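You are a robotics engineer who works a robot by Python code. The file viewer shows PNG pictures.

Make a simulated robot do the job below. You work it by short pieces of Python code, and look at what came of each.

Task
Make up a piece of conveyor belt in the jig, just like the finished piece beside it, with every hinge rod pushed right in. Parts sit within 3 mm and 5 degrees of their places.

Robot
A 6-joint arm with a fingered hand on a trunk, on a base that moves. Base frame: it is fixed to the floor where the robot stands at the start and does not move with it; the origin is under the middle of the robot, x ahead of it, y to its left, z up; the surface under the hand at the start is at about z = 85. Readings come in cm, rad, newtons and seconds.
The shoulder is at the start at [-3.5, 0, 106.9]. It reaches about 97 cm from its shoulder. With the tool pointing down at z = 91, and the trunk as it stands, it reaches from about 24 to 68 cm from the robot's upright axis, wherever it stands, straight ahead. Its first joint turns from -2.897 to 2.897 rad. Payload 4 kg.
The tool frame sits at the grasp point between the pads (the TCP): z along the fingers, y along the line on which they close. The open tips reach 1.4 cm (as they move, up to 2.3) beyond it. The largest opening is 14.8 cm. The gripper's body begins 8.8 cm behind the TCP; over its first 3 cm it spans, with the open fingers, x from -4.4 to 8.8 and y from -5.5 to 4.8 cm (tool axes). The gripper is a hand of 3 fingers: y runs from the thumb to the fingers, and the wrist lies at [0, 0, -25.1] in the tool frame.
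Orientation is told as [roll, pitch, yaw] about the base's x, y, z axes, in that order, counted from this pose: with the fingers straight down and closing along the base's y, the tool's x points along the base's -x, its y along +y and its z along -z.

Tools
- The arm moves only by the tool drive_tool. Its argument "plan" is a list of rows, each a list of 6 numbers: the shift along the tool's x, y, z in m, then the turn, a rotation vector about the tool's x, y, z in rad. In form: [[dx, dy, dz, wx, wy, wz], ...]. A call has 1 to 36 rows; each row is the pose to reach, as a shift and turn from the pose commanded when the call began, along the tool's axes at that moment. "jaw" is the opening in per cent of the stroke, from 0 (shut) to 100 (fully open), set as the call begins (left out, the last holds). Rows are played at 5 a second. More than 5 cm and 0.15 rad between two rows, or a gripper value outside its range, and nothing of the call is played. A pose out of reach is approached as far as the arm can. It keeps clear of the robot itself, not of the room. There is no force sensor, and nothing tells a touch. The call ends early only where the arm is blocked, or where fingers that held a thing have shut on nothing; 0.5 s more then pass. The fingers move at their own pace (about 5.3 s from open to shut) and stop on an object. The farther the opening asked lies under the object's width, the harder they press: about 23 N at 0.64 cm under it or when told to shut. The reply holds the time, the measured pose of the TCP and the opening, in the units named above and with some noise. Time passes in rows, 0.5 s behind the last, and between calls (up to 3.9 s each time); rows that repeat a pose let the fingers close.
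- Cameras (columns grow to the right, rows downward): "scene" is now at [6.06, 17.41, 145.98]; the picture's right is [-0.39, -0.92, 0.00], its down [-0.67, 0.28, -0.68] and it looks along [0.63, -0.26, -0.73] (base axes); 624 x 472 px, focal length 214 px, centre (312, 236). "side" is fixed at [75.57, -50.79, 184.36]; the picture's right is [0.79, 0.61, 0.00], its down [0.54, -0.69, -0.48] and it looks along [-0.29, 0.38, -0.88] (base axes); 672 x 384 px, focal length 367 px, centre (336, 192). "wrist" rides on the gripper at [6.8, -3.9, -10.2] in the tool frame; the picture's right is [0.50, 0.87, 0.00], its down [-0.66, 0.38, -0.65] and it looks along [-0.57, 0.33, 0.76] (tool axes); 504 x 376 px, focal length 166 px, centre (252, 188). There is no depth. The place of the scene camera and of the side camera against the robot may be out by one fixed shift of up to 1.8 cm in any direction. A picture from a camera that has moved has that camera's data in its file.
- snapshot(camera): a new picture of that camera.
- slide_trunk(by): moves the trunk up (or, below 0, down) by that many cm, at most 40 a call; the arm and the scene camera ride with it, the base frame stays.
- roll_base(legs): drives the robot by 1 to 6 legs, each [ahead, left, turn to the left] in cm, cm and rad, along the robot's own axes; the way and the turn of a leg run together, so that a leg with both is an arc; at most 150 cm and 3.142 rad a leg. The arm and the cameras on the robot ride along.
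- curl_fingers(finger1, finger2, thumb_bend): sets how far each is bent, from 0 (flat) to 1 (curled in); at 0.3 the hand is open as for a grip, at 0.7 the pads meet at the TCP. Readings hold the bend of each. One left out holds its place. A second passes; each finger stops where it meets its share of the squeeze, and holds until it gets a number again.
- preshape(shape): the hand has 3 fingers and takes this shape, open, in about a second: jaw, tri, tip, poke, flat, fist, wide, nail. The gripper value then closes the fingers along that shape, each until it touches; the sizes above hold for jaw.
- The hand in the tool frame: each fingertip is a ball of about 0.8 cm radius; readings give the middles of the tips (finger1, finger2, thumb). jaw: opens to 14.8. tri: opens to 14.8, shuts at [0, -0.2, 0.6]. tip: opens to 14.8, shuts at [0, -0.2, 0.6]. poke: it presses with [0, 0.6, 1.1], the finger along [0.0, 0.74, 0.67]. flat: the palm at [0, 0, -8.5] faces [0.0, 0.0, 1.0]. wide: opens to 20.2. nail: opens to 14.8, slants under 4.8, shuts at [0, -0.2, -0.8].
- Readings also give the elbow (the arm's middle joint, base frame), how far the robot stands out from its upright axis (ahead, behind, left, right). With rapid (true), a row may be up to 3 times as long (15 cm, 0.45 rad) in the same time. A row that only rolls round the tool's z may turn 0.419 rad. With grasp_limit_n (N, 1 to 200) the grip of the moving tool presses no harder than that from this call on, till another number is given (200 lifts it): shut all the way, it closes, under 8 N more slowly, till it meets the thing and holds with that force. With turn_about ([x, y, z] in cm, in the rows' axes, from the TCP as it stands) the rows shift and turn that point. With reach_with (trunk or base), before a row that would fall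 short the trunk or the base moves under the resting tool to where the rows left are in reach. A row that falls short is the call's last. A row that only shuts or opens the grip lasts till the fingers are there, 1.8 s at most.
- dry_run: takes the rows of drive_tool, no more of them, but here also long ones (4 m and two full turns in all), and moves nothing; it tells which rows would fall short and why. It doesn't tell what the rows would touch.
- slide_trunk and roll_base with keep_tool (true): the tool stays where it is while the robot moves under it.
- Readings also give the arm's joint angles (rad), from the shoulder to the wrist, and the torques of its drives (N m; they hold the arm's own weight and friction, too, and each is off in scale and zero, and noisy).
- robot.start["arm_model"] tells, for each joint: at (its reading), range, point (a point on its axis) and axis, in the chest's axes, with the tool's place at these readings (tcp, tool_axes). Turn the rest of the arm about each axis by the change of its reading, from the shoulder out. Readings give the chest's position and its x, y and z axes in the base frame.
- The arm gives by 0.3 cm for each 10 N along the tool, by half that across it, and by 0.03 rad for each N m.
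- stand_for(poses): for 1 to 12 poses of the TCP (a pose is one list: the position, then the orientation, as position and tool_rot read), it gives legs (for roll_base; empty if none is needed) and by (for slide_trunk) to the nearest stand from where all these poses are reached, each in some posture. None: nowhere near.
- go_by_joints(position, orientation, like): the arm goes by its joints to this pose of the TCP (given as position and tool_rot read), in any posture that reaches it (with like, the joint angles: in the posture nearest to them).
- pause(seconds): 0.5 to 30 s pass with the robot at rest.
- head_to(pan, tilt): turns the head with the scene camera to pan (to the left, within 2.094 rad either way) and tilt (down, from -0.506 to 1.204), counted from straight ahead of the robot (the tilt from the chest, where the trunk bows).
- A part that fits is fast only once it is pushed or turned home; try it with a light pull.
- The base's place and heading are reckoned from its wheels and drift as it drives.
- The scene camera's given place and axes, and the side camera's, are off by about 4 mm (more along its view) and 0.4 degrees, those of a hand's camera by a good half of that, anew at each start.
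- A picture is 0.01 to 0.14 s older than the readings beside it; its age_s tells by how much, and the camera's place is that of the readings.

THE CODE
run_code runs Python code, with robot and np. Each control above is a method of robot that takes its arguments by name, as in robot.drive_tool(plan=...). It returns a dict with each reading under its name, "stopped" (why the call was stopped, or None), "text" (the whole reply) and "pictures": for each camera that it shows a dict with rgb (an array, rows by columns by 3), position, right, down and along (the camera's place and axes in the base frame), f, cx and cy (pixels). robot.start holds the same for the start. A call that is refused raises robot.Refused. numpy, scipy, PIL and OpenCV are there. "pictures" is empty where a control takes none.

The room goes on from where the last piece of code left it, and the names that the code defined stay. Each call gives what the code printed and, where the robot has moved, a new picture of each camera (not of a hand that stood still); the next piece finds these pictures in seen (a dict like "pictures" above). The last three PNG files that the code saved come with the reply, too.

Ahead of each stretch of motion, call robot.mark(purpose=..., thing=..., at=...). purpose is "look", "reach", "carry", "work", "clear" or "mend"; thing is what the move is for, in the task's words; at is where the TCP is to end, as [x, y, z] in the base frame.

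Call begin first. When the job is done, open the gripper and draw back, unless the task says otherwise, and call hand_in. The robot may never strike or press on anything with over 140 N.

Request:
begin()

```text
The code runs in /workdir/runs/start0.
time: 0.0
position: [31.1, 15.14, 120.32]
tool_rot: [0.0, 0.0, -0.001]
opening: 14.79
shape: jaw
bend: [0.3, 0.3, 0.3]
fingertips: [[7.03, 4.1, 0.64], [-7.14, 4.14, 0.64], [-0.03, -8.21, 0.62]]
joint angles: [-0.501, -0.175, 0.0, 1.676, -0.082, 1.491, -1.068]
joint torques: [-0.32, -8.43, 0.16, -8.54, 0.02, 0.01, -0.07]
elbow: [0.45, -1.2, 144.2]
trunk travel left (down, up): [-22.1, 9.5]
robot x, y, heading: [0.01, -0.11, -0.001]
stands out: [39.3, 30.3, 35.7, 26.0]
chest position: [-6.47, -0.05, 107.43]
chest axes: [[0.9854, 0.0, -0.1703], [0.0, 1.0, 0.0], [0.1703, 0.0, 0.9854]]
head pan, tilt: [-0.396, 0.82]
at 0 s; pictures: scene, wrist, side
```

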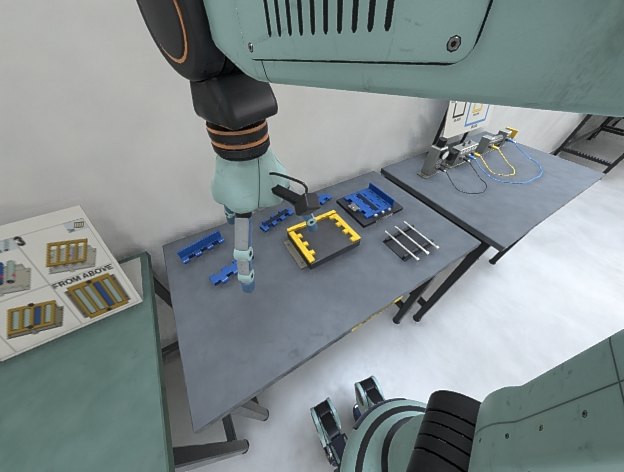

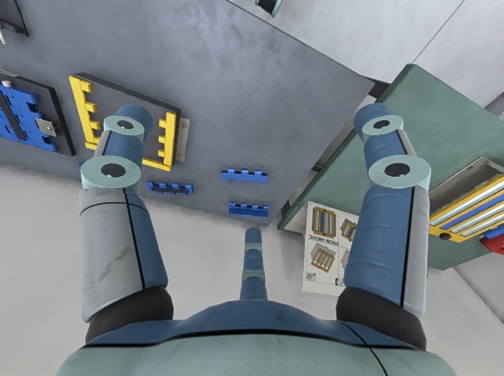

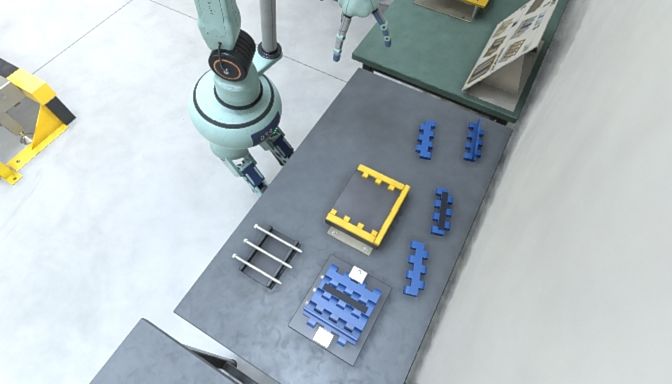

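```python
from PIL import Image
import cv2, json
st=robot.start
print(st.keys())
for k,v in st['pictures'].items():
    print(k,{a:(b if a!='rgb' else b.shape) for a,b in v.items()})
print(st['arm_model'])
def crop(p,box,s,name):
    im=Image.fromarray(p['rgb'] if isinstance(p,dict) else p).crop(box)
    im=im.resize((int(im.width*s),int(im.height*s)),Image.LANCZOS); im.save(name)
crop(st['pictures']['side'],(220,200,440,380),5,'a.png')
crop(st['pictures']['side'],(310,100,510,310),5,'b.png')
crop(st['pictures']['scene'],(160,160,460,310),4,'c.png')
```

```text
dict_keys(['stopped', 'text', 'time', 'position', 'tool_rot', 'opening', 'shape', 'bend', 'fingertips', 'joint angles', 'joint torques', 'elbow', 'trunk travel left (down, up)', 'robot x, y, heading', 'stands out', 'chest position', 'chest axes', 'head pan, tilt', 'pictures', 'arm_model'])
scene {'position': array([  6.06,  17.41, 145.98]), 'right': array([-0.3867, -0.9222,  0.    ]), 'down': array([-0.674 ,  0.2826, -0.6825]), 'along': array([ 0.6294, -0.2639, -0.7309]), 'f': 214.0, 'cx': 312.0, 'cy': 236.0, 'age_s': 0.046, 'rgb': (472, 624, 3)}
wrist {'position': array([ 24.37,  11.19, 130.53]), 'right': array([-0.4994,  0.8664, -0.0016]), 'down': array([0.655 , 0.3788, 0.6538]), 'along': array([ 0.5671,  0.3253, -0.7567]), 'f': 166.4, 'cx': 252.0, 'cy': 188.0, 'age_s': 0.022, 'rgb': (376, 504, 3)}
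side {'position': array([ 75.57, -50.79, 184.36]), 'right': array([0.7888, 0.6146, 0.    ]), 'down': array([ 0.5398, -0.6928, -0.4781]), 'along': array([-0.2938,  0.3771, -0.8783]), 'f': 366.7, 'cx': 336.0, 'cy': 192.0, 'age_s': 0.02, 'rgb': (384, 672, 3)}
{'at': [-0.50161, -0.17506, 0.0, 1.67534, -0.08221, 1.49121, -1.06867], 'range': [[-2.86234, 2.86234], [-1.46608, 2.05949], [0.0, 0.0], [0.03491, 2.56563], [-2.86234, 2.86234], [-2.00713, 2.00713], [-3.00197, 3.00197]], 'point': [[3.0, 0.0, -16.75], [3.0, 0.0, 0.0], [1.29, -0.94, 11.06], [0.57, -1.33, 37.53], [10.0, 3.84, 42.1], [30.56, 15.11, 43.76], [31.75, 15.11, 36.86]], 'axis': [[0.0, 0.0, -1.0], [-0.4808, 0.8768, 0.0], [0.0, 0.0, 0.0], [-0.4808, 0.8768, 0.0], [0.8746, 0.4796, 0.0705], [-0.4741, 0.8766, -0.082], [0.1703, 0.0, -0.9854]], 'slides': [False, False, False, False, False, False, False], 'tcp': [34.83, 15.11, 19.06], 'tool_axes': [[-0.9854, 0.0001, -0.1703], [0.0001, 1.0, 0.0], [0.1703, 0.0, -0.9854]]}
at 0 s; pictures: a.png, b.png, c.png
```

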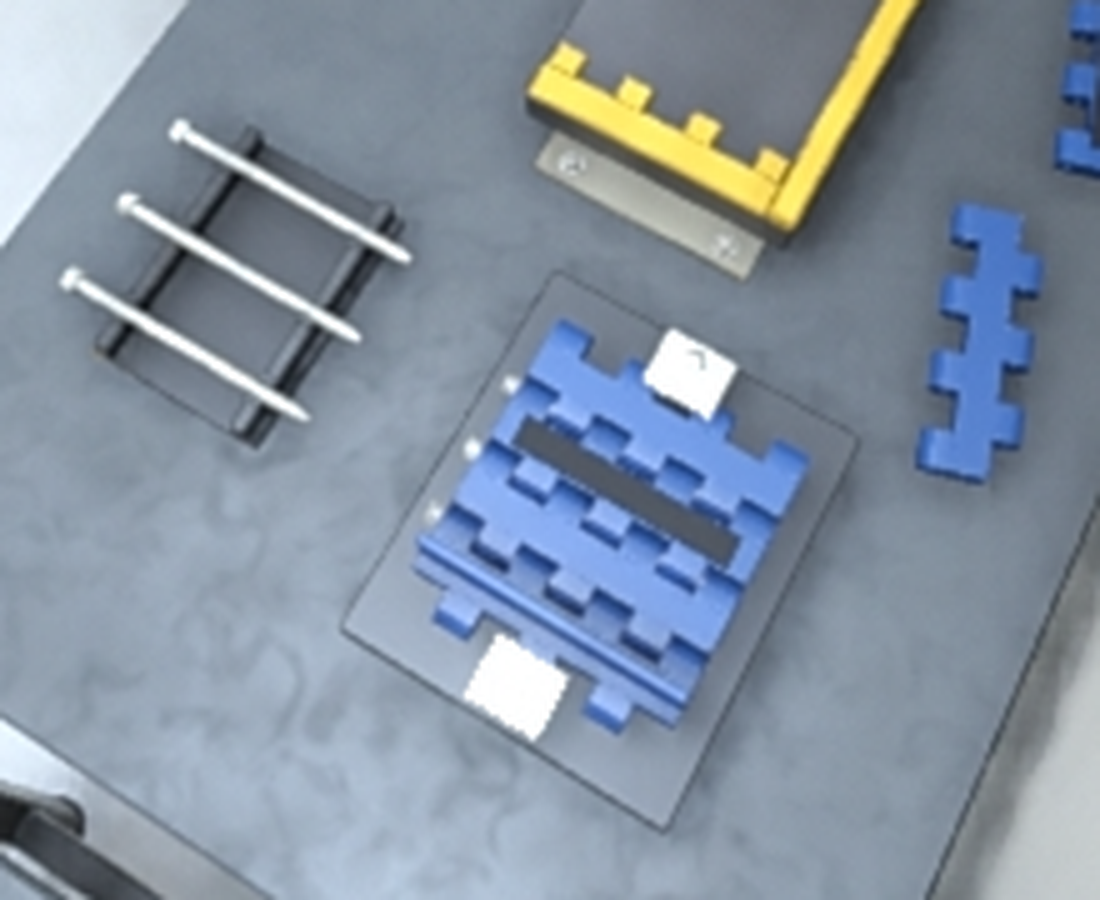

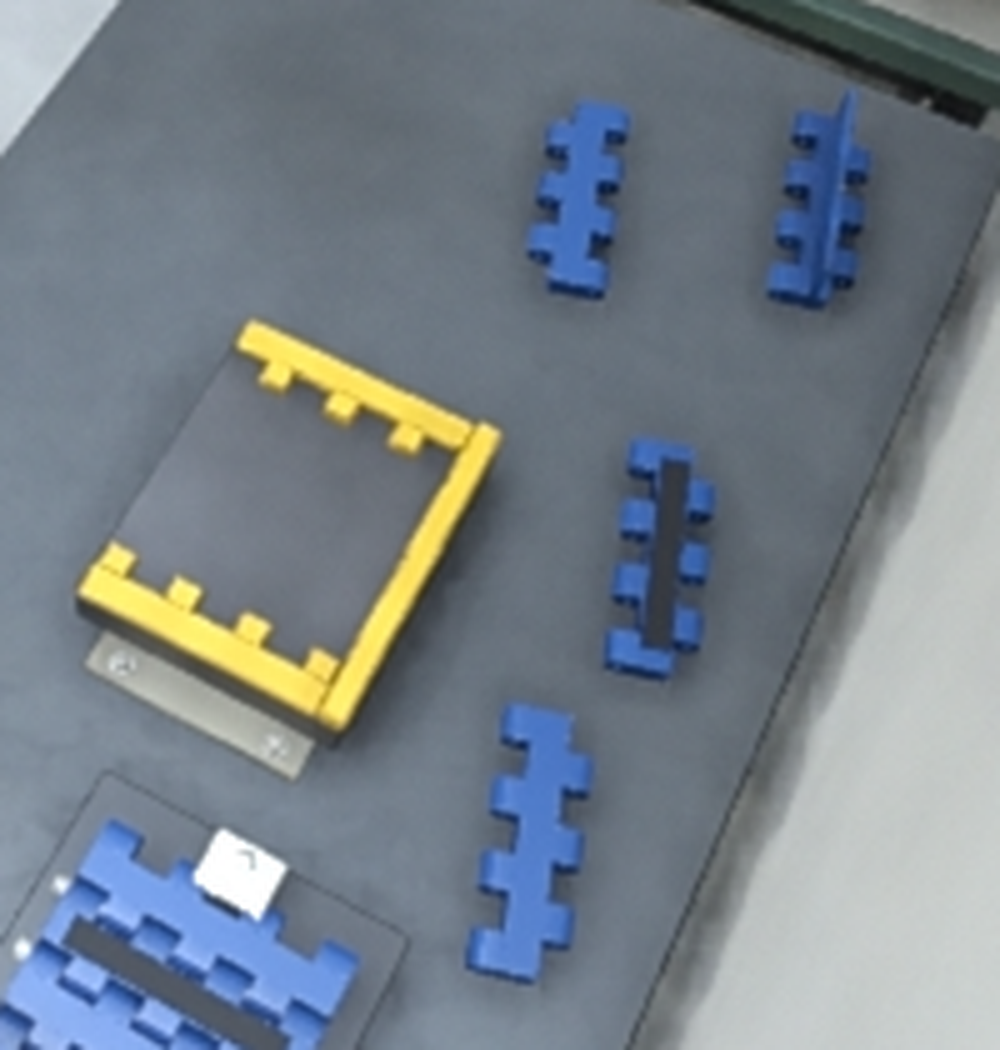

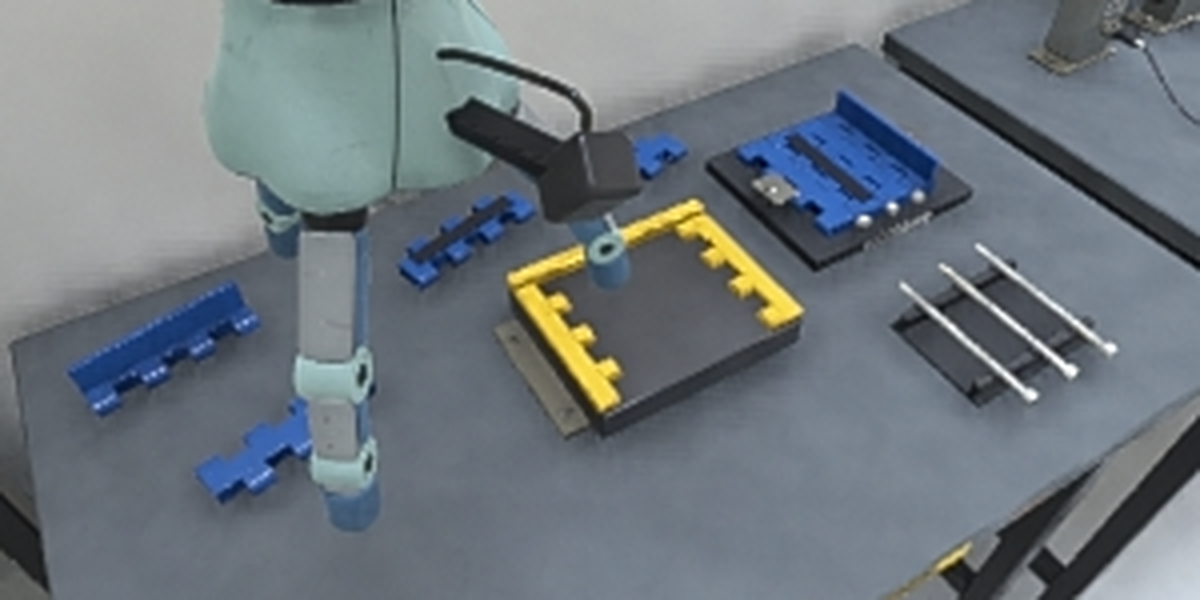

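```python
def snap(cam,n=6):
    ims=[]
    for i in range(n):
        r=robot.snapshot(camera=cam); p=r['pictures'][cam]; ims.append(p['rgb'].astype(float))
    q=dict(p); q['rgb']=np.clip(np.mean(ims,0)+.5,0,255).astype(np.uint8); q['f64']=np.mean(ims,0); q['t']=r.get('time')
    return q
def proj(p,X):
    d=np.asarray(X,float)-p['position']
    z=d@p['along']
    return np.stack([p['cx']+p['f']*(d@p['right'])/z, p['cy']+p['f']*(d@p['down'])/z],-1)
def ray(p,uv):
    uv=np.asarray(uv,float)
    return p['along']+((uv[...,0]-p['cx'])/p['f'])[...,None]*p['right']+((uv[...,1]-p['cy'])/p['f'])[...,None]*p['down']
def back(p,uv,z):
    d=ray(p,uv); t=(z-p['position'][2])/d[...,2]
    return p['position']+t[...,None]*d
def ortho(p,z,x0,x1,y0,y1,s,name=None,grid=5):
    # x up, y left
    xs=x1-(np.arange(int((x1-x0)*s))+.5)/s; ys=y1-(np.arange(int((y1-y0)*s))+.5)/s
    Y,X=np.meshgrid(ys,xs)
    uv=proj(p,np.stack([X,Y,np.full_like(X,z)],-1))-0.5
    im=cv2.remap(p['rgb'],uv[...,0].astype(np.float32),uv[...,1].astype(np.float32),cv2.INTER_CUBIC)
    if grid:
        o=im.copy()
        for x in np.arange(np.ceil(x0/grid)*grid,x1,grid):
            r=int((x1-x)*s); cv2.line(o,(0,r),(im.shape[1],r),(255,0,0),1); cv2.putText(im,'%g'%x,(2,r-2),0,0.45,(255,255,0),1);cv2.putText(o,'%g'%x,(2,r-2),0,0.45,(255,255,0),1)
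        for y in np.arange(np.ceil(y0/grid)*grid,y1,grid):
            c=int((y1-y)*s); cv2.line(o,(c,0),(c,im.shape[0]),(255,0,0),1); cv2.putText(im,'%g'%y,(c+2,12),0,0.45,(255,255,0),1);cv2.putText(o,'%g'%y,(c+2,12),0,0.45,(255,255,0),1)
        im=cv2.addWeighted(im,.7,o,.3,0)
    if name: Image.fromarray(im).save(name)
    return im
S0=snap('side',8); C0=snap('scene',8); W0=snap('wrist',8)
print(S0['t'],W0['t'])
ortho(S0,86,10,75,-50,30,14,'a.png');ortho(C0,86,10,75,-50,30,14,'b.png');ortho(W0,86,10,75,-50,30,14,'c.png')
```

```text
None None
at 0 s; pictures: a.png, b.png, c.png
```

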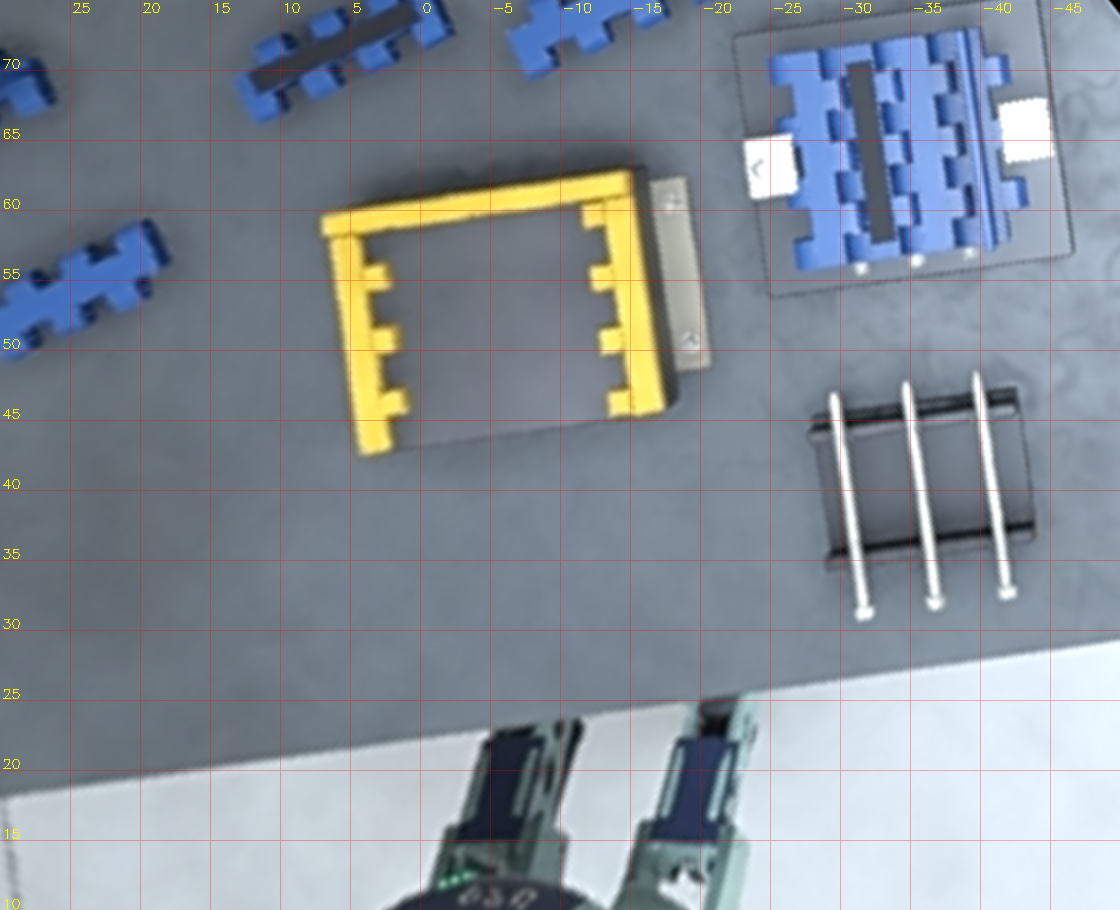

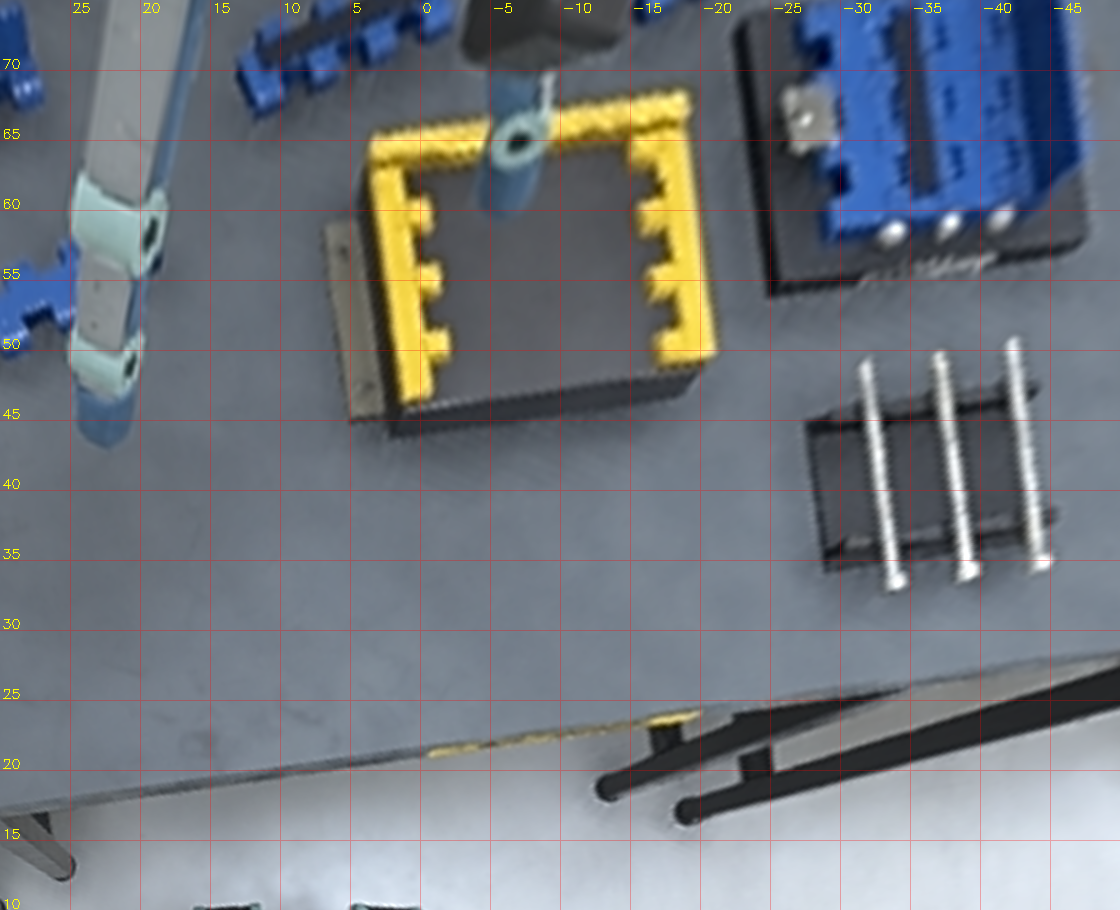

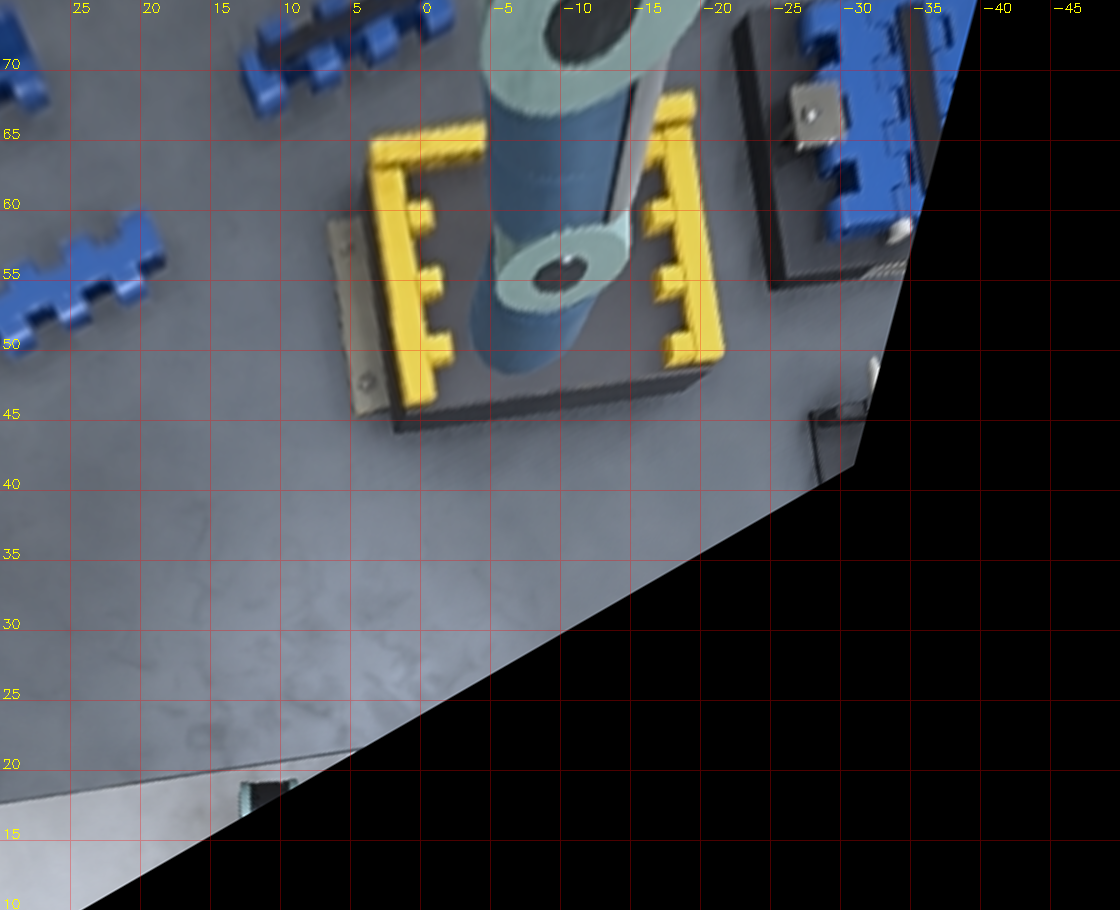

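```python
ortho(S0,86.3,45,85,-25,48,18,'a.png');ortho(C0,86.3,45,85,-25,48,18,'b.png');ortho(W0,86.3,45,85,-25,48,18,'c.png')
print(robot.snapshot(camera='wrist').keys())
for poses in ([[74,-13,87,0,0,0]],[[67,35,90,0,0,0]],[[74,-13,87,0,0,0],[67,35,90,0,0,0],[34,-8,91,0,0,0],[38,-40,89,0,0,0]]):
    print(robot.stand_for(poses=poses))
```

```text
dict_keys(['stopped', 'text', 'taken', 'pictures'])
{'stopped': None, 'text': 'legs: [[22.5, -7.5, 0.0]]\nby: -10.0', 'legs': [[22.5, -7.5, 0.0]], 'by': -10.0, 'pictures': {}}
{'stopped': None, 'text': 'legs: [[22.5, 0.0, 0.0]]\nby: -10.0', 'legs': [[22.5, 0.0, 0.0]], 'by': -10.0, 'pictures': {}}
{'stopped': None, 'text': 'legs: [[15.0, 0.0, 0.0]]\nby: -10.0', 'legs': [[15.0, 0.0, 0.0]], 'by': -10.0, 'pictures': {}}
at 0 s; pictures: scene, wrist, side, a.png, b.png, c.png
```

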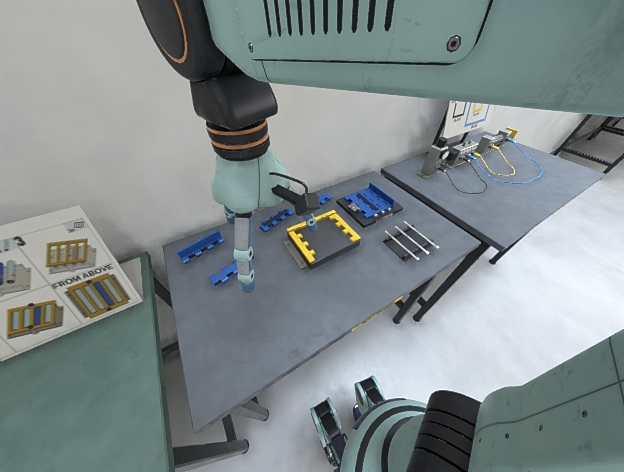

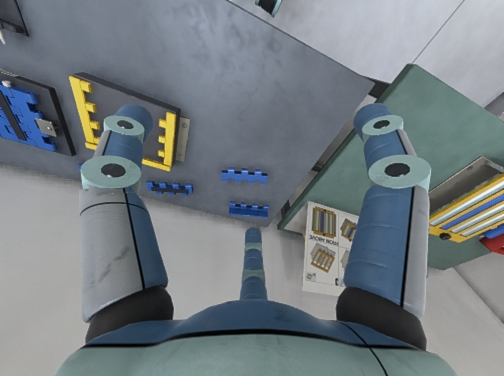

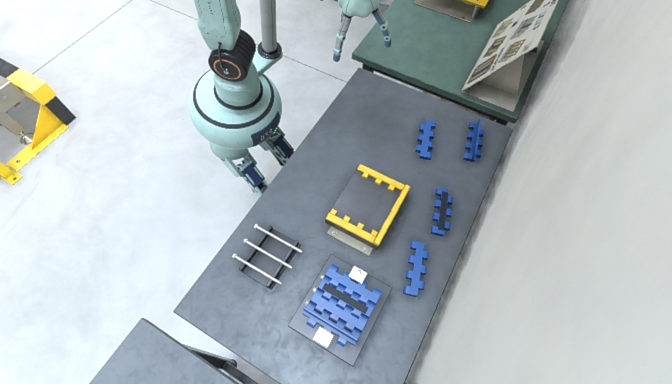

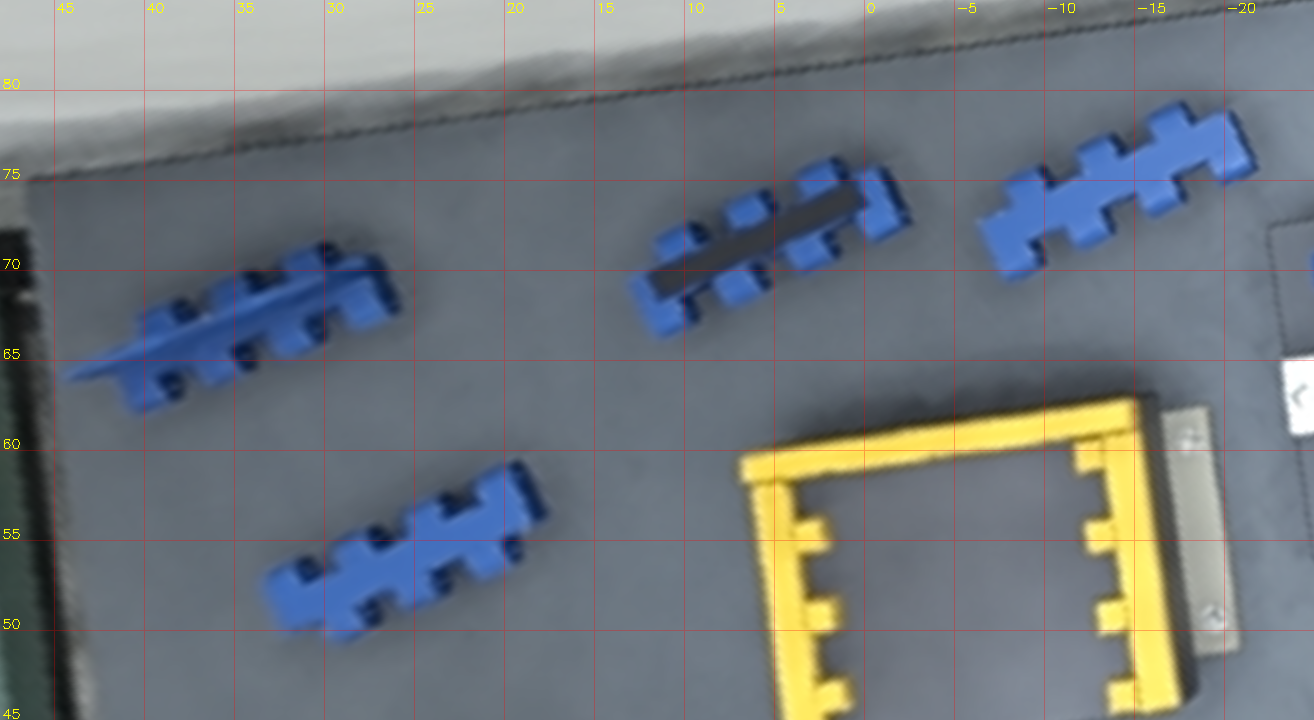

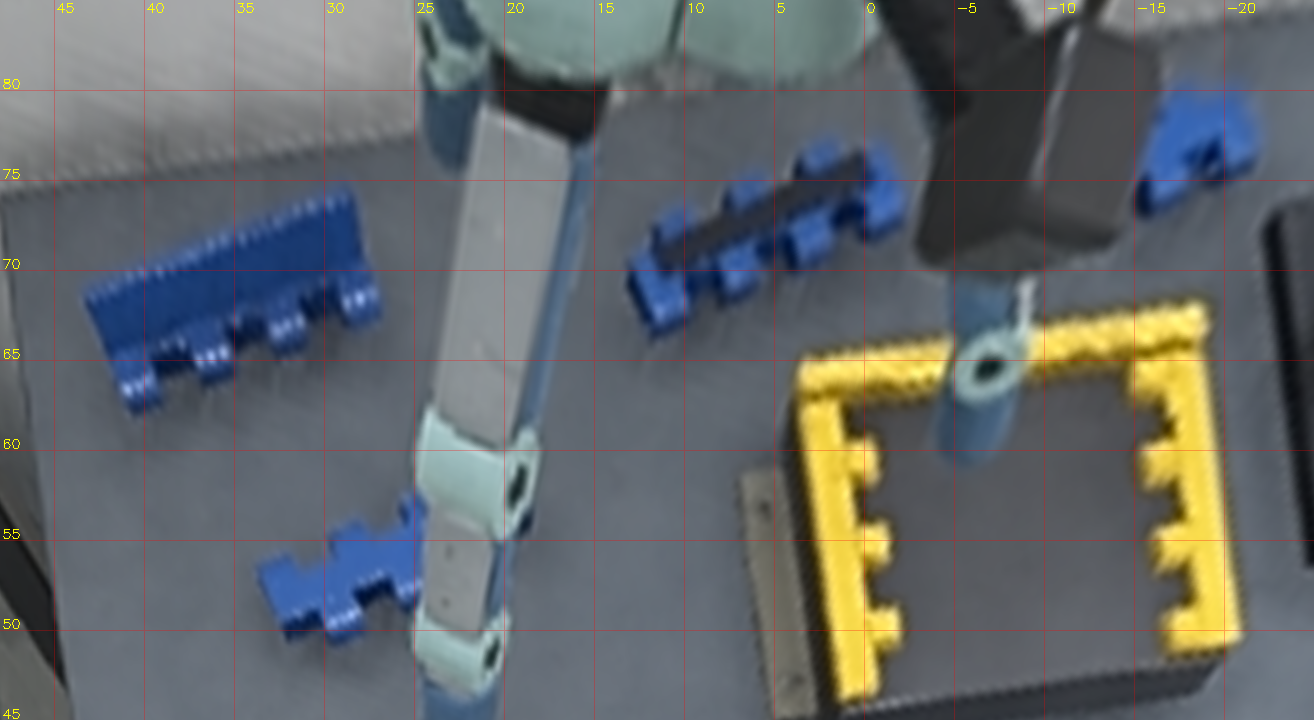

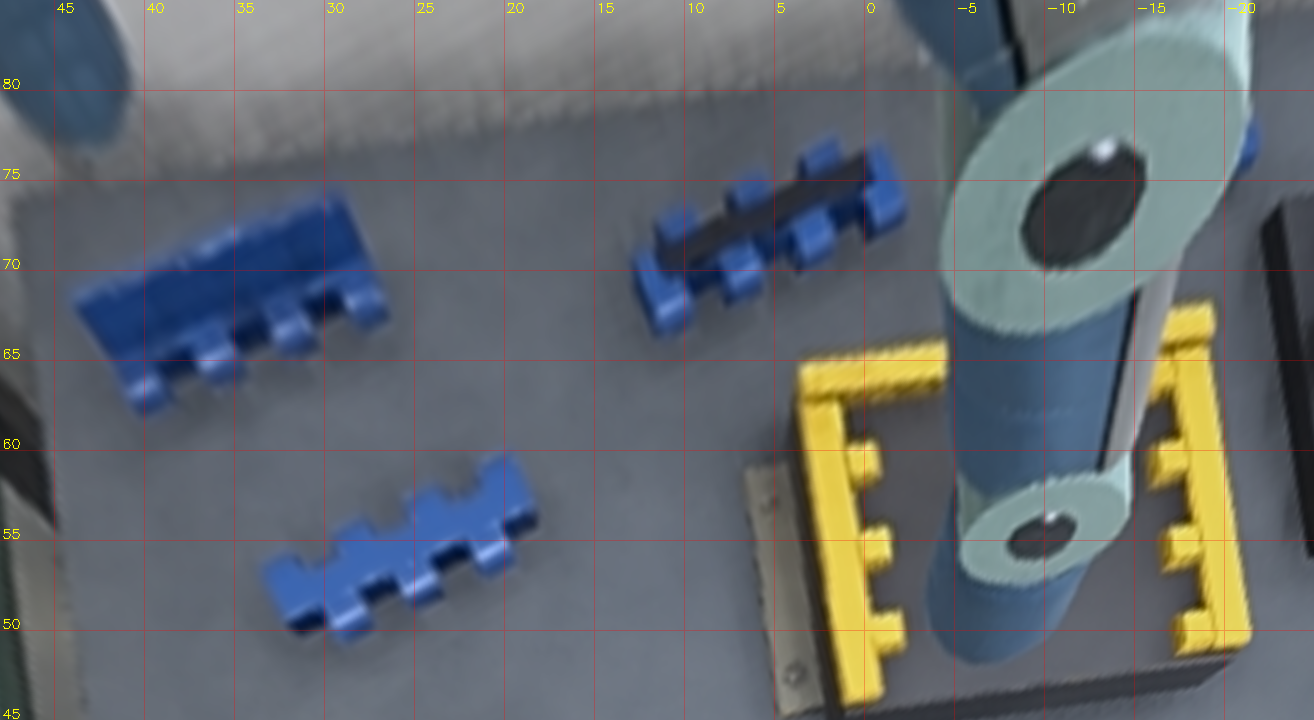

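```python
np.set_printoptions(precision=3,suppress=True,linewidth=160)
def tri(obs):
    A=np.zeros((3,3));b=np.zeros(3)
    for p,uv in obs:
        d=ray(p,uv); d=d/np.linalg.norm(d); M=np.eye(3)-np.outer(d,d); A+=M; b+=M@p['position']
    X=np.linalg.solve(A,b)
    return X,[proj(p,X)-uv for p,uv in obs]
for i in range(4):
    r=robot.snapshot(camera='wrist'); p=r['pictures']['wrist']; print(r['text'],r['taken'],p['position'],p['along'],p['right'])
print(tri([(S0,(292,152)),(C0,(320,403))]),tri([(S0,(263,190)),(C0,(364,380))]))
crop(S0,(170,0,410,210),4.5,'a.png');crop(C0,(170,290,520,472),3.3,'b.png');crop(W0,(0,0,504,376),2.4,'c.png')
import time,os; print(os.cpu_count())
```

```text
taken  [ 24.37  11.19 130.53] [ 0.567  0.325 -0.757] [-0.499  0.866 -0.002]
taken  [ 24.37  11.19 130.53] [ 0.567  0.325 -0.757] [-0.499  0.866 -0.002]
taken  [ 24.37  11.19 130.53] [ 0.567  0.325 -0.757] [-0.499  0.866 -0.002]
taken  [ 24.37  11.19 130.53] [ 0.567  0.325 -0.757] [-0.499  0.866 -0.002]
(array([ 9.928,  9.389, 58.949]), [array([ 8.343, -1.379]), array([10.528,  4.185])]) (array([ 9.926, -9.056, 52.07 ]), [array([ 9.632, -0.667]), array([10.816,  4.071])])
2
at 0 s; pictures: a.png, b.png, c.png
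```

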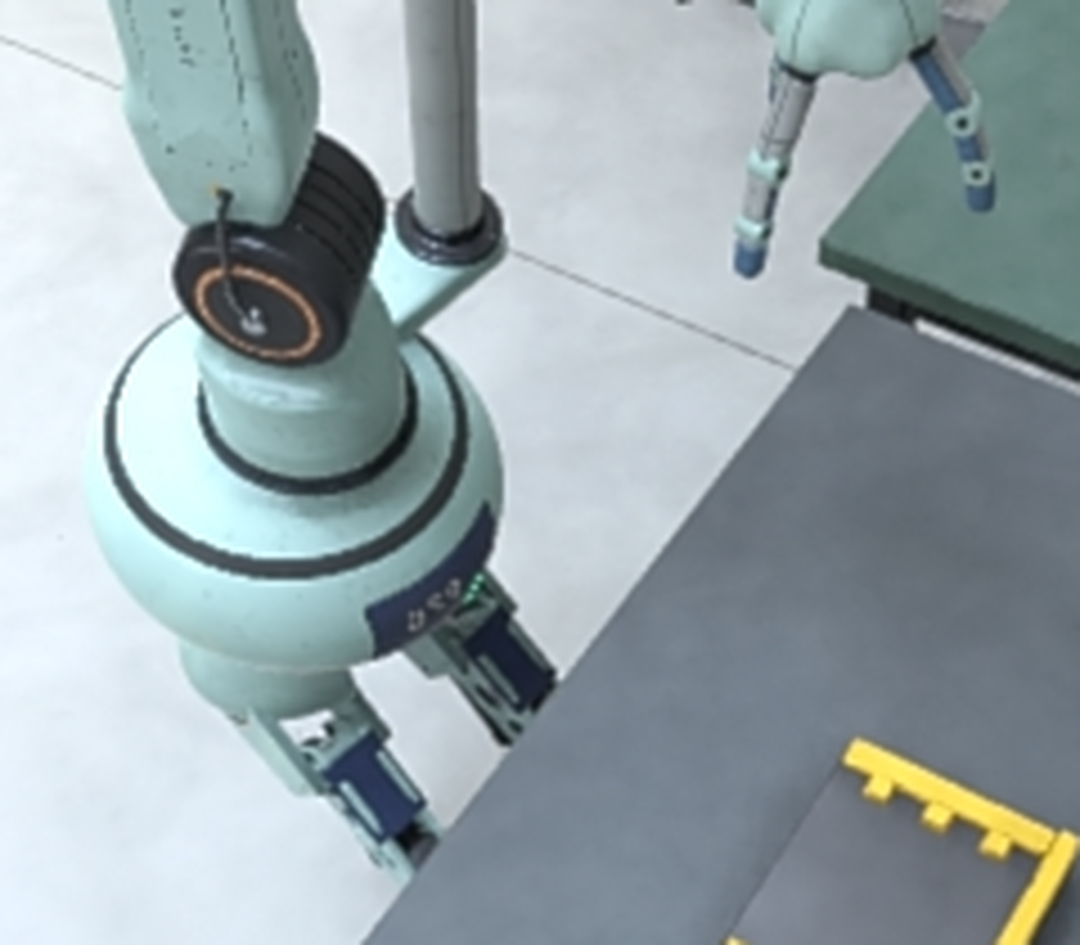

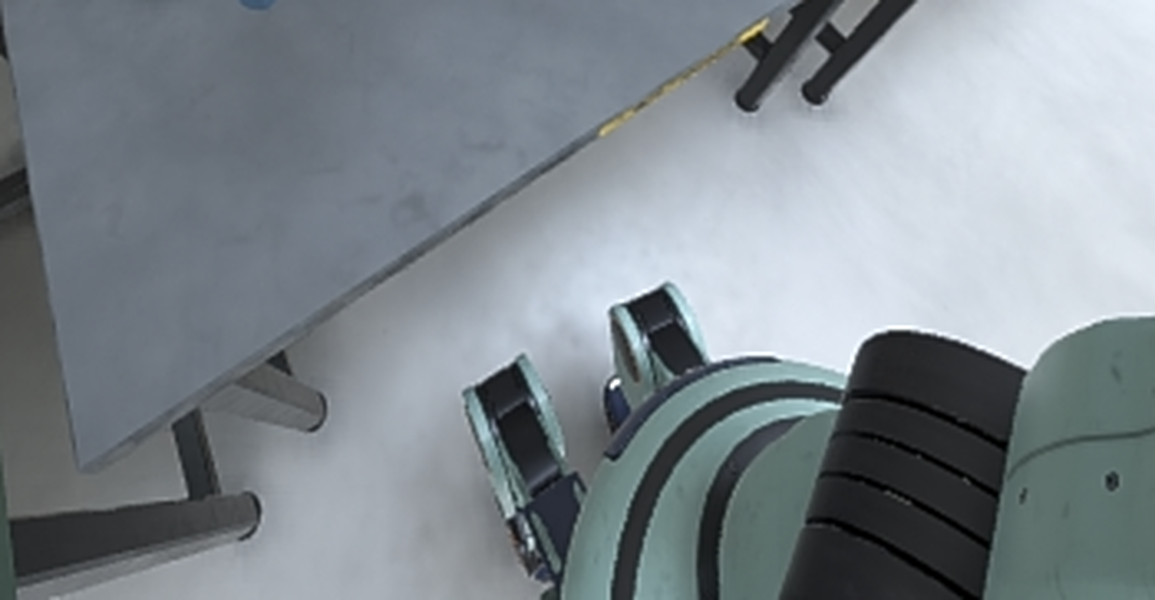

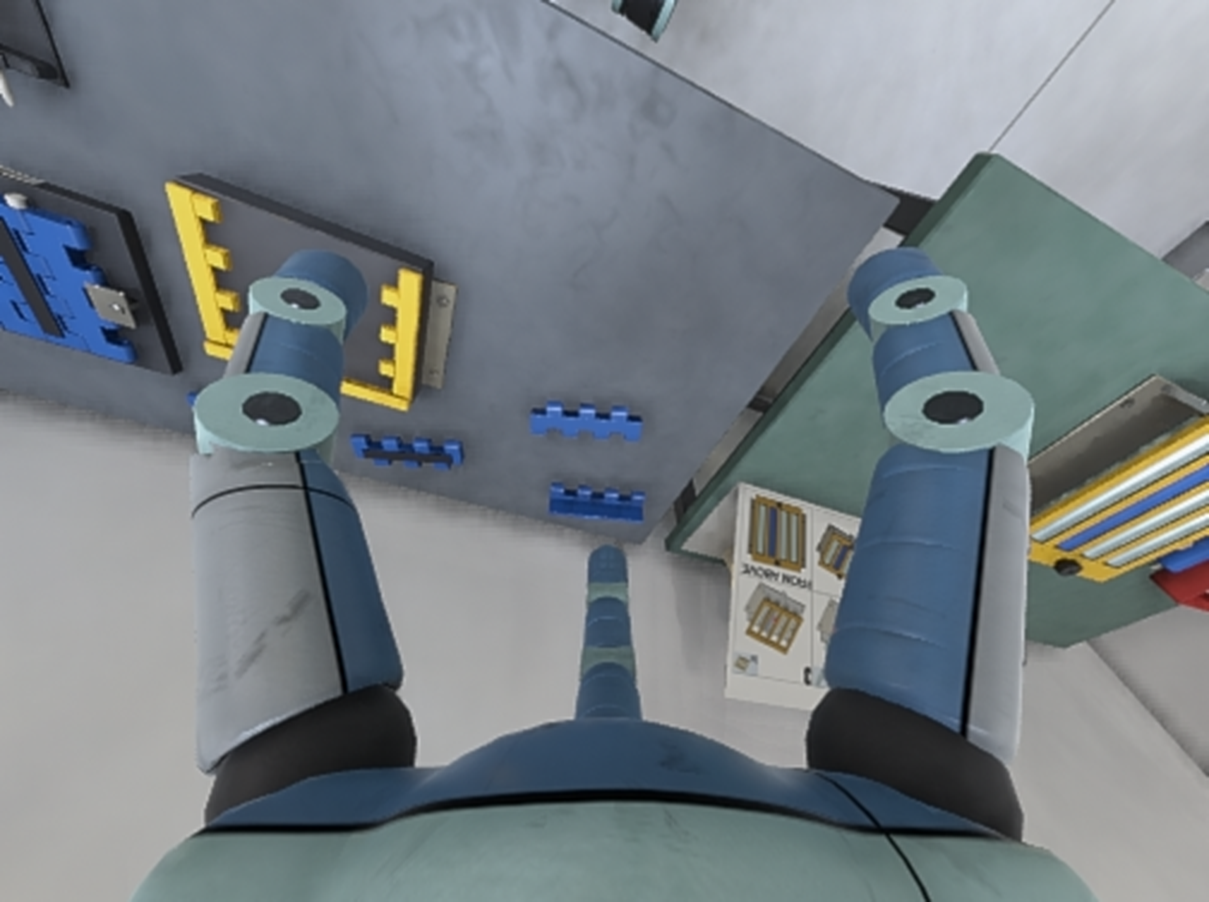

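```python
from scipy.spatial.transform import Rotation as Rot, Slerp
R0=np.diag([-1.,1,-1])
def Rrpy(rpy): return Rot.from_euler('xyz',rpy).as_matrix()@R0
def Rz(deg): return Rot.from_euler('z',deg,degrees=True).as_matrix()
def Ryaw(deg): return Rz(deg)@R0
def rpy(R): return Rot.from_matrix(R@R0).as_euler('xyz')
LOG=[]
def show(r):
    global last
    last=r; LOG.append({k:v for k,v in r.items() if k!='pictures'})
    print('t',r['time'],'stop',r['stopped'],'pos',r['position'],'rot',np.degrees(r['tool_rot']),'open',r['opening'],'bend',r['bend'])
    print('  tips',np.array(r['fingertips']).tolist(),'q',r['joint angles'],'tau',r['joint torques'],'chest',r['chest position'],'base',r['robot x, y, heading'])
robot.mark(purpose='reach',thing='plain belt module',at=[42.6,15.1,120.3])
r=robot.roll_base(legs=[[11.5,0,0]]); show(r); print(r['text'])
```

```text
t 1.7 stop None pos [42.71, 15.18, 120.34] rot [ 0.     0.    -0.057] open 14.79 bend [0.3, 0.3, 0.3]
  tips [[7.03, 4.1, 0.64], [-7.14, 4.14, 0.64], [-0.03, -8.21, 0.62]] q [-0.501, -0.175, 0.0, 1.676, -0.082, 1.491, -1.068] tau [-0.05, -8.17, 0.08, -8.71, -0.02, -0.03, -0.08] chest [5.08, -0.04, 107.41] base [11.52, 0.21, -0.003]
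time: 1.7
position: [42.71, 15.18, 120.34]
tool_rot: [0.0, 0.0, -0.001]
opening: 14.79
shape: jaw
bend: [0.3, 0.3, 0.3]
fingertips: [[7.03, 4.1, 0.64], [-7.14, 4.14, 0.64], [-0.03, -8.21, 0.62]]
joint angles: [-0.501, -0.175, 0.0, 1.676, -0.082, 1.491, -1.068]
joint torques: [-0.05, -8.17, 0.08, -8.71, -0.02, -0.03, -0.08]
elbow: [12.08, -1.23, 144.19]
trunk travel left (down, up): [-22.1, 9.5]
robot x, y, heading: [11.52, 0.21, -0.003]
stands out: [39.3, 30.4, 35.7, 26.0]
chest position: [5.08, -0.04, 107.41]
chest axes: [[0.9855, 0.0004, -0.1699], [-0.0004, 1.0, 0.0], [0.1699, 0.0001, 0.9855]]
head pan, tilt: [-0.398, 0.82]
at 2 s; pictures: scene, wrist, side
```

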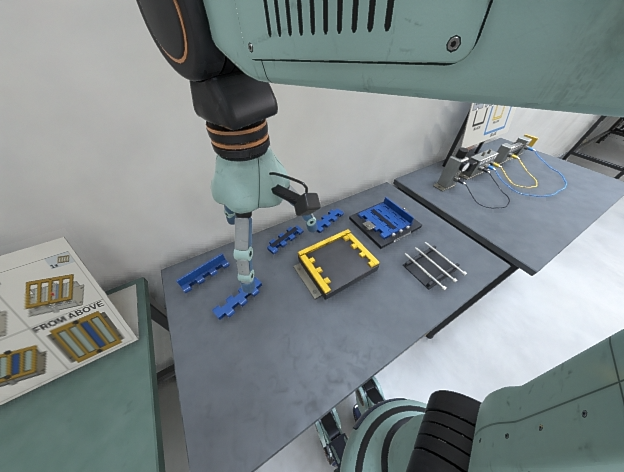

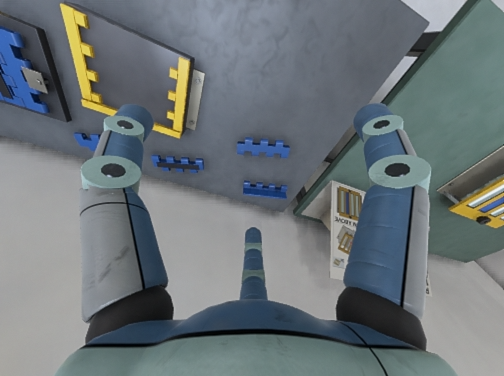

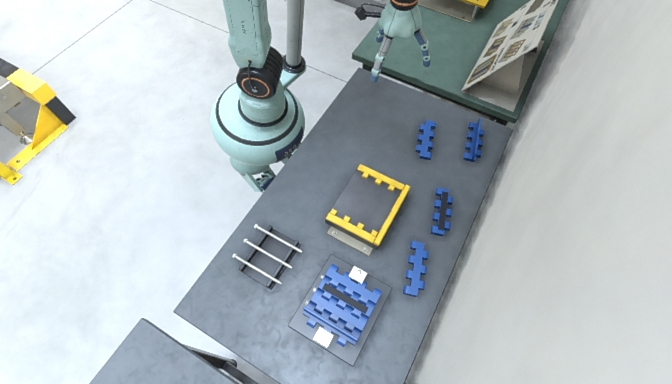

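```python
V={}  # stored views
def views(tag,cams=('wrist','scene','side'),n=5):
    for c in cams:
        q=snap(c,n); q['cam']=c; q['rd']={k:v for k,v in last.items() if k!='pictures'}; q['cmd']=(CP.copy(),CR.copy()); V[tag,c]=q
CP=np.array(last['position'],float); CR=Rrpy(last['tool_rot'])
for q,c in ((S0,'side'),(C0,'scene'),(W0,'wrist')):
    q['cam']=c; q['rd']={k:v for k,v in st.items() if k!='pictures'}; V['0',c]=q
views('1')
def path(wps,v=3.5,w=0.14,blend=3.0,ramp=2.0,nmin=2):
    P=[CP]+[np.array(p,float) for p,_ in wps]; Rs=[CR]
    for _,R in wps: Rs.append(Rs[-1] if R is None else R)
    L=[max(np.linalg.norm(P[i+1]-P[i])/v,np.linalg.norm(Rot.from_matrix(Rs[i].T@Rs[i+1]).as_rotvec())/w,1e-3) for i in range(len(wps))]
    S=np.r_[0,np.cumsum(L)]; sl=Slerp(S,Rot.from_matrix(Rs)); P=np.array(P)
    ramp=min(ramp,max(S[-1],1.)); n=max(nmin,int(np.ceil(S[-1]+ramp)))
    t=(np.arange(n)+.5); sp=np.minimum(1,np.minimum(t,n-t)/ramp); s=np.cumsum(sp)/sp.sum()*S[-1]
    out=[]
    for si in s:
        si=min(si,S[-1]); h=min(blend/v,si,S[-1]-si); ss=np.clip(si+np.linspace(-h,h,11),0,S[-1])
        p=np.array([np.interp(ss,S,P[:,k]).mean() for k in range(3)])
        out.append((p,sl(ss).mean().as_matrix()))
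    return out
def rows(ps):
    return [list(CR.T@(p-CP)/100)+list(Rot.from_matrix(CR.T@R).as_rotvec()) for p,R in ps]
def play(ps,opening=None,quiet=False,**kw):
    global CP,CR
    if opening is not None: kw['jaw']=float(opening/14.8*100)
    r=robot.drive_tool(plan=[[float(x) for x in row] for row in rows(ps)],**kw)
    CP,CR=ps[-1][0].copy(),ps[-1][1].copy()
    show(r); LOG[-1]['cmd']=(CP.copy(),CR.copy())
    print('  err pos',np.array(r['position'])-CP,'rot deg',np.degrees(Rot.from_matrix(Rrpy(r['tool_rot'])@CR.T).as_rotvec()),'rows',len(ps))
    if r['stopped']: print(r['text']); raise RuntimeError('stopped')
    return r
def go(wps,opening=None,v=3.5,w=0.14,blend=3.0,ramp=2.0,hold=0,**kw):
    ps=path(wps,v,w,blend,ramp); ps+= [ps[-1]]*hold
    return play(ps,opening,**kw)
def dry(ps): print(robot.dry_run(plan=[[float(x) for x in row] for row in rows([(np.array(p,float),R) for p,R in ps])])['text'])
dry([((54.3,26,87.5),Ryaw(-6)),((52,0,91.5),Ryaw(68)),((71.5,5.5,87.5),Ryaw(53)),((74.5,-14,87.5),Ryaw(-67)),((67,34,89),Ryaw(-67)),((38,-41,89),Ryaw(8)),((33,-5,91),Ryaw(8))])
robot.mark(purpose='reach',thing='plain belt module',at=[54.3,26,87.4])
r=go([((54.3,26,99),Ryaw(-6)),((54.3,26,92.5),None)],opening=4.4,v=2.5)
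views('2')
crop(V['2','wrist'],(0,0,504,376),2.4,'a.png')
```

```text
would fall short: row 7 (row 7: joint 3 at its end (1 is at the shoulder); short by 2.5 cm and 0.0 rad; the last pose is in reach with the trunk moved by -5.0 cm; with reach_with the robot looks for a place from which the rows are in reach)
fingertips at the last pose, as now bent (base frame): [[25.3, -2.0, 90.3], [39.4, 0.0, 90.3], [34.1, -13.2, 90.3]]
t 5.4 stop None pos [54.34, 25.92, 92.49] rot [-0.057  0.    -5.959] open 4.49 bend [0.58, 0.58, 0.58]
  tips [[2.58, 1.55, 0.61], [-2.57, 1.54, 0.62], [-0.07, -3.04, 0.58]] q [-0.536, 0.433, 0.0, 1.663, -0.112, 0.904, -0.869] tau [-1.14, -17.03, 0.33, -7.18, -0.02, -0.13, -0.08] chest [5.02, -0.02, 107.33] base [11.55, 0.21, -0.003]
  err pos [ 0.04 -0.08 -0.01] rot deg [-0.057  0.006  0.041] rows 16
at 5 s; pictures: scene, wrist, side, a.png
```

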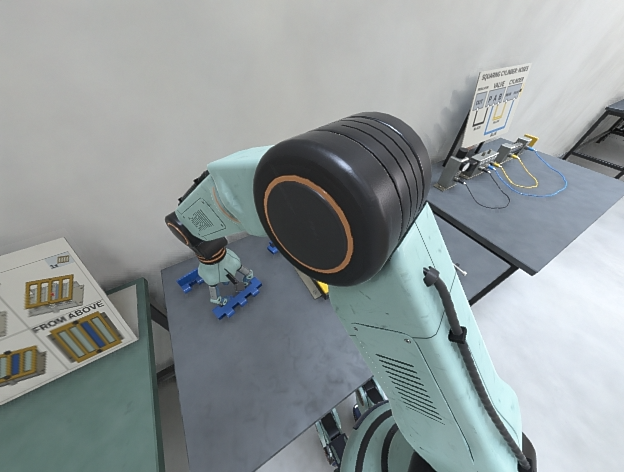

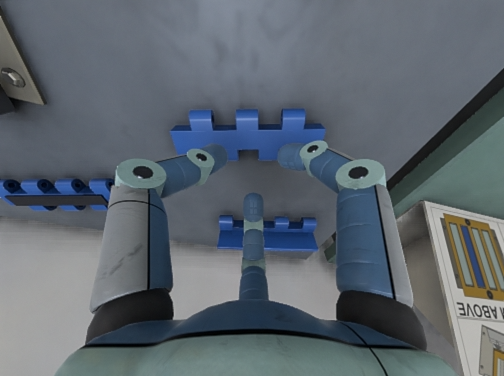

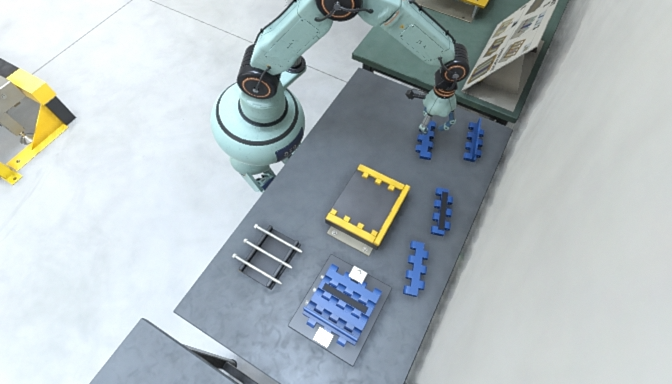

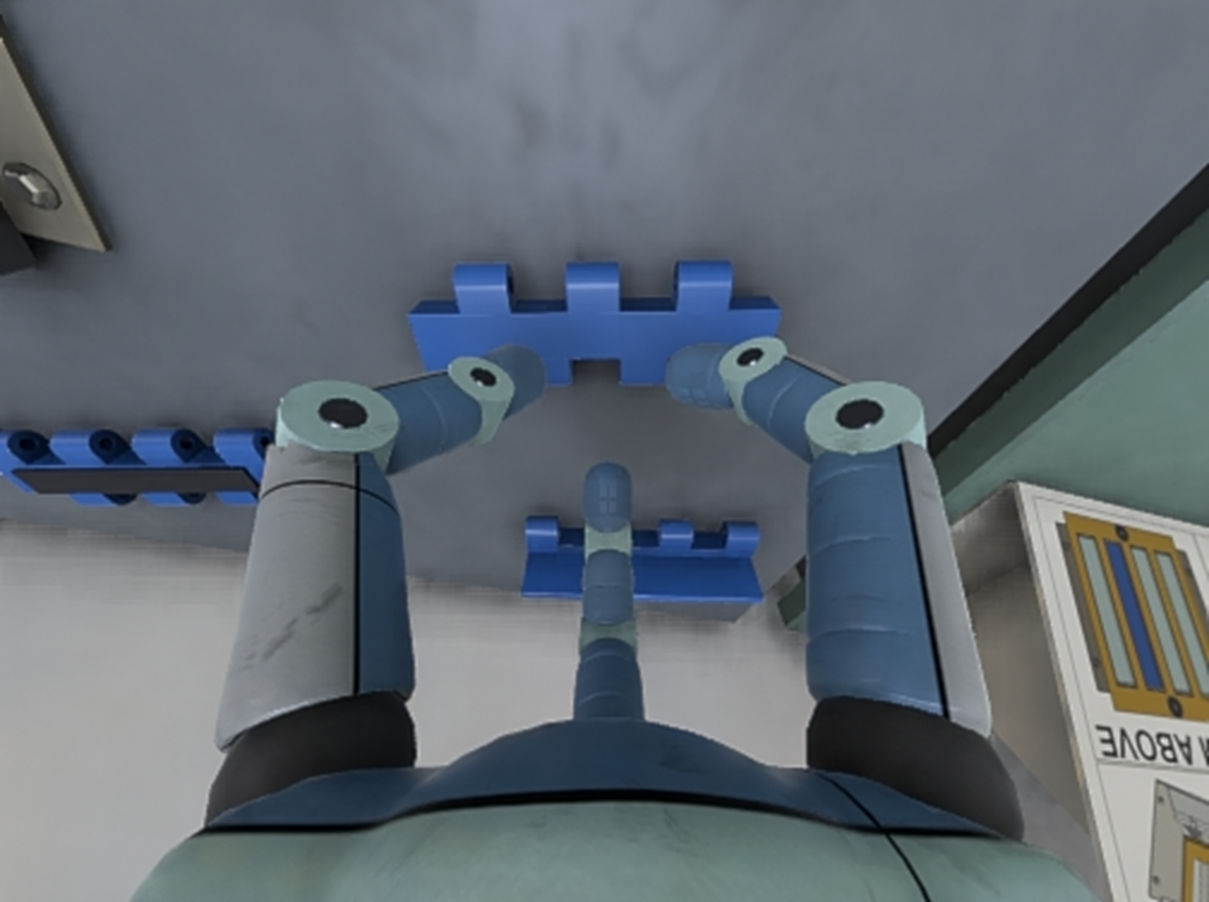

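```python
W=V['2','wrist']
crop(W,(160,95,340,225),7,'a.png');crop(W,(0,165,125,220),10,'b.png');crop(V['2','scene'],(170,240,290,330),9,'c.png')
def toolcam(q):
    R=Rrpy(q['rd']['tool_rot']);P=np.array(q['rd']['position'])
    t=dict(q); t['position']=R.T@(q['position']-P)
    for k in('right','down','along'): t[k]=R.T@q[k]
    return t
for tag in '012':
    T=toolcam(V[tag,'wrist']); print(T['position'],T['right'],T['down'],T['along'])
def onplane(p,uv,n,d):
    r=ray(p,uv); t=(d-n@p['position'])/(n@r); return p['position']+t*r
for nm,e,n,pts in (('thumb',np.array([0,-1,0]),np.array([1.,0,0]),[(482,377),(342,413)]),('f1',np.array([.866,.5,0]),np.array([.5,-.866,0]),[(750,356),(860,413)])):
    for uv in pts:
        X=onplane(T,np.array(uv)/2.4,n,0.9); print(nm,X@e,X[2])
print(proj(T,np.array(last['fingertips']))*2.4)
```

```text
[  6.726  -3.957 -10.21 ] [0.5   0.866 0.002] [-0.655  0.379 -0.654] [-0.567  0.326  0.757]
[  6.896  -3.967 -10.14 ] [0.502 0.865 0.001] [-0.653  0.38  -0.655] [-0.567  0.328  0.756]
[  6.766  -3.773 -10.306] [ 0.501  0.866 -0.002] [-0.657  0.379 -0.652] [-0.564  0.328  0.758]
thumb 3.859869571740301 -1.6469183346048943
thumb 5.737031909377385 -4.504607542708935
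f1 4.759901407648661 -1.4216163119400793
f1 5.829267912440266 -4.574641942949296
[[685.189 375.222]
 [602.306 477.744]
 [513.988 375.74 ]]
at 5 s; pictures: a.png, b.png, c.png
```

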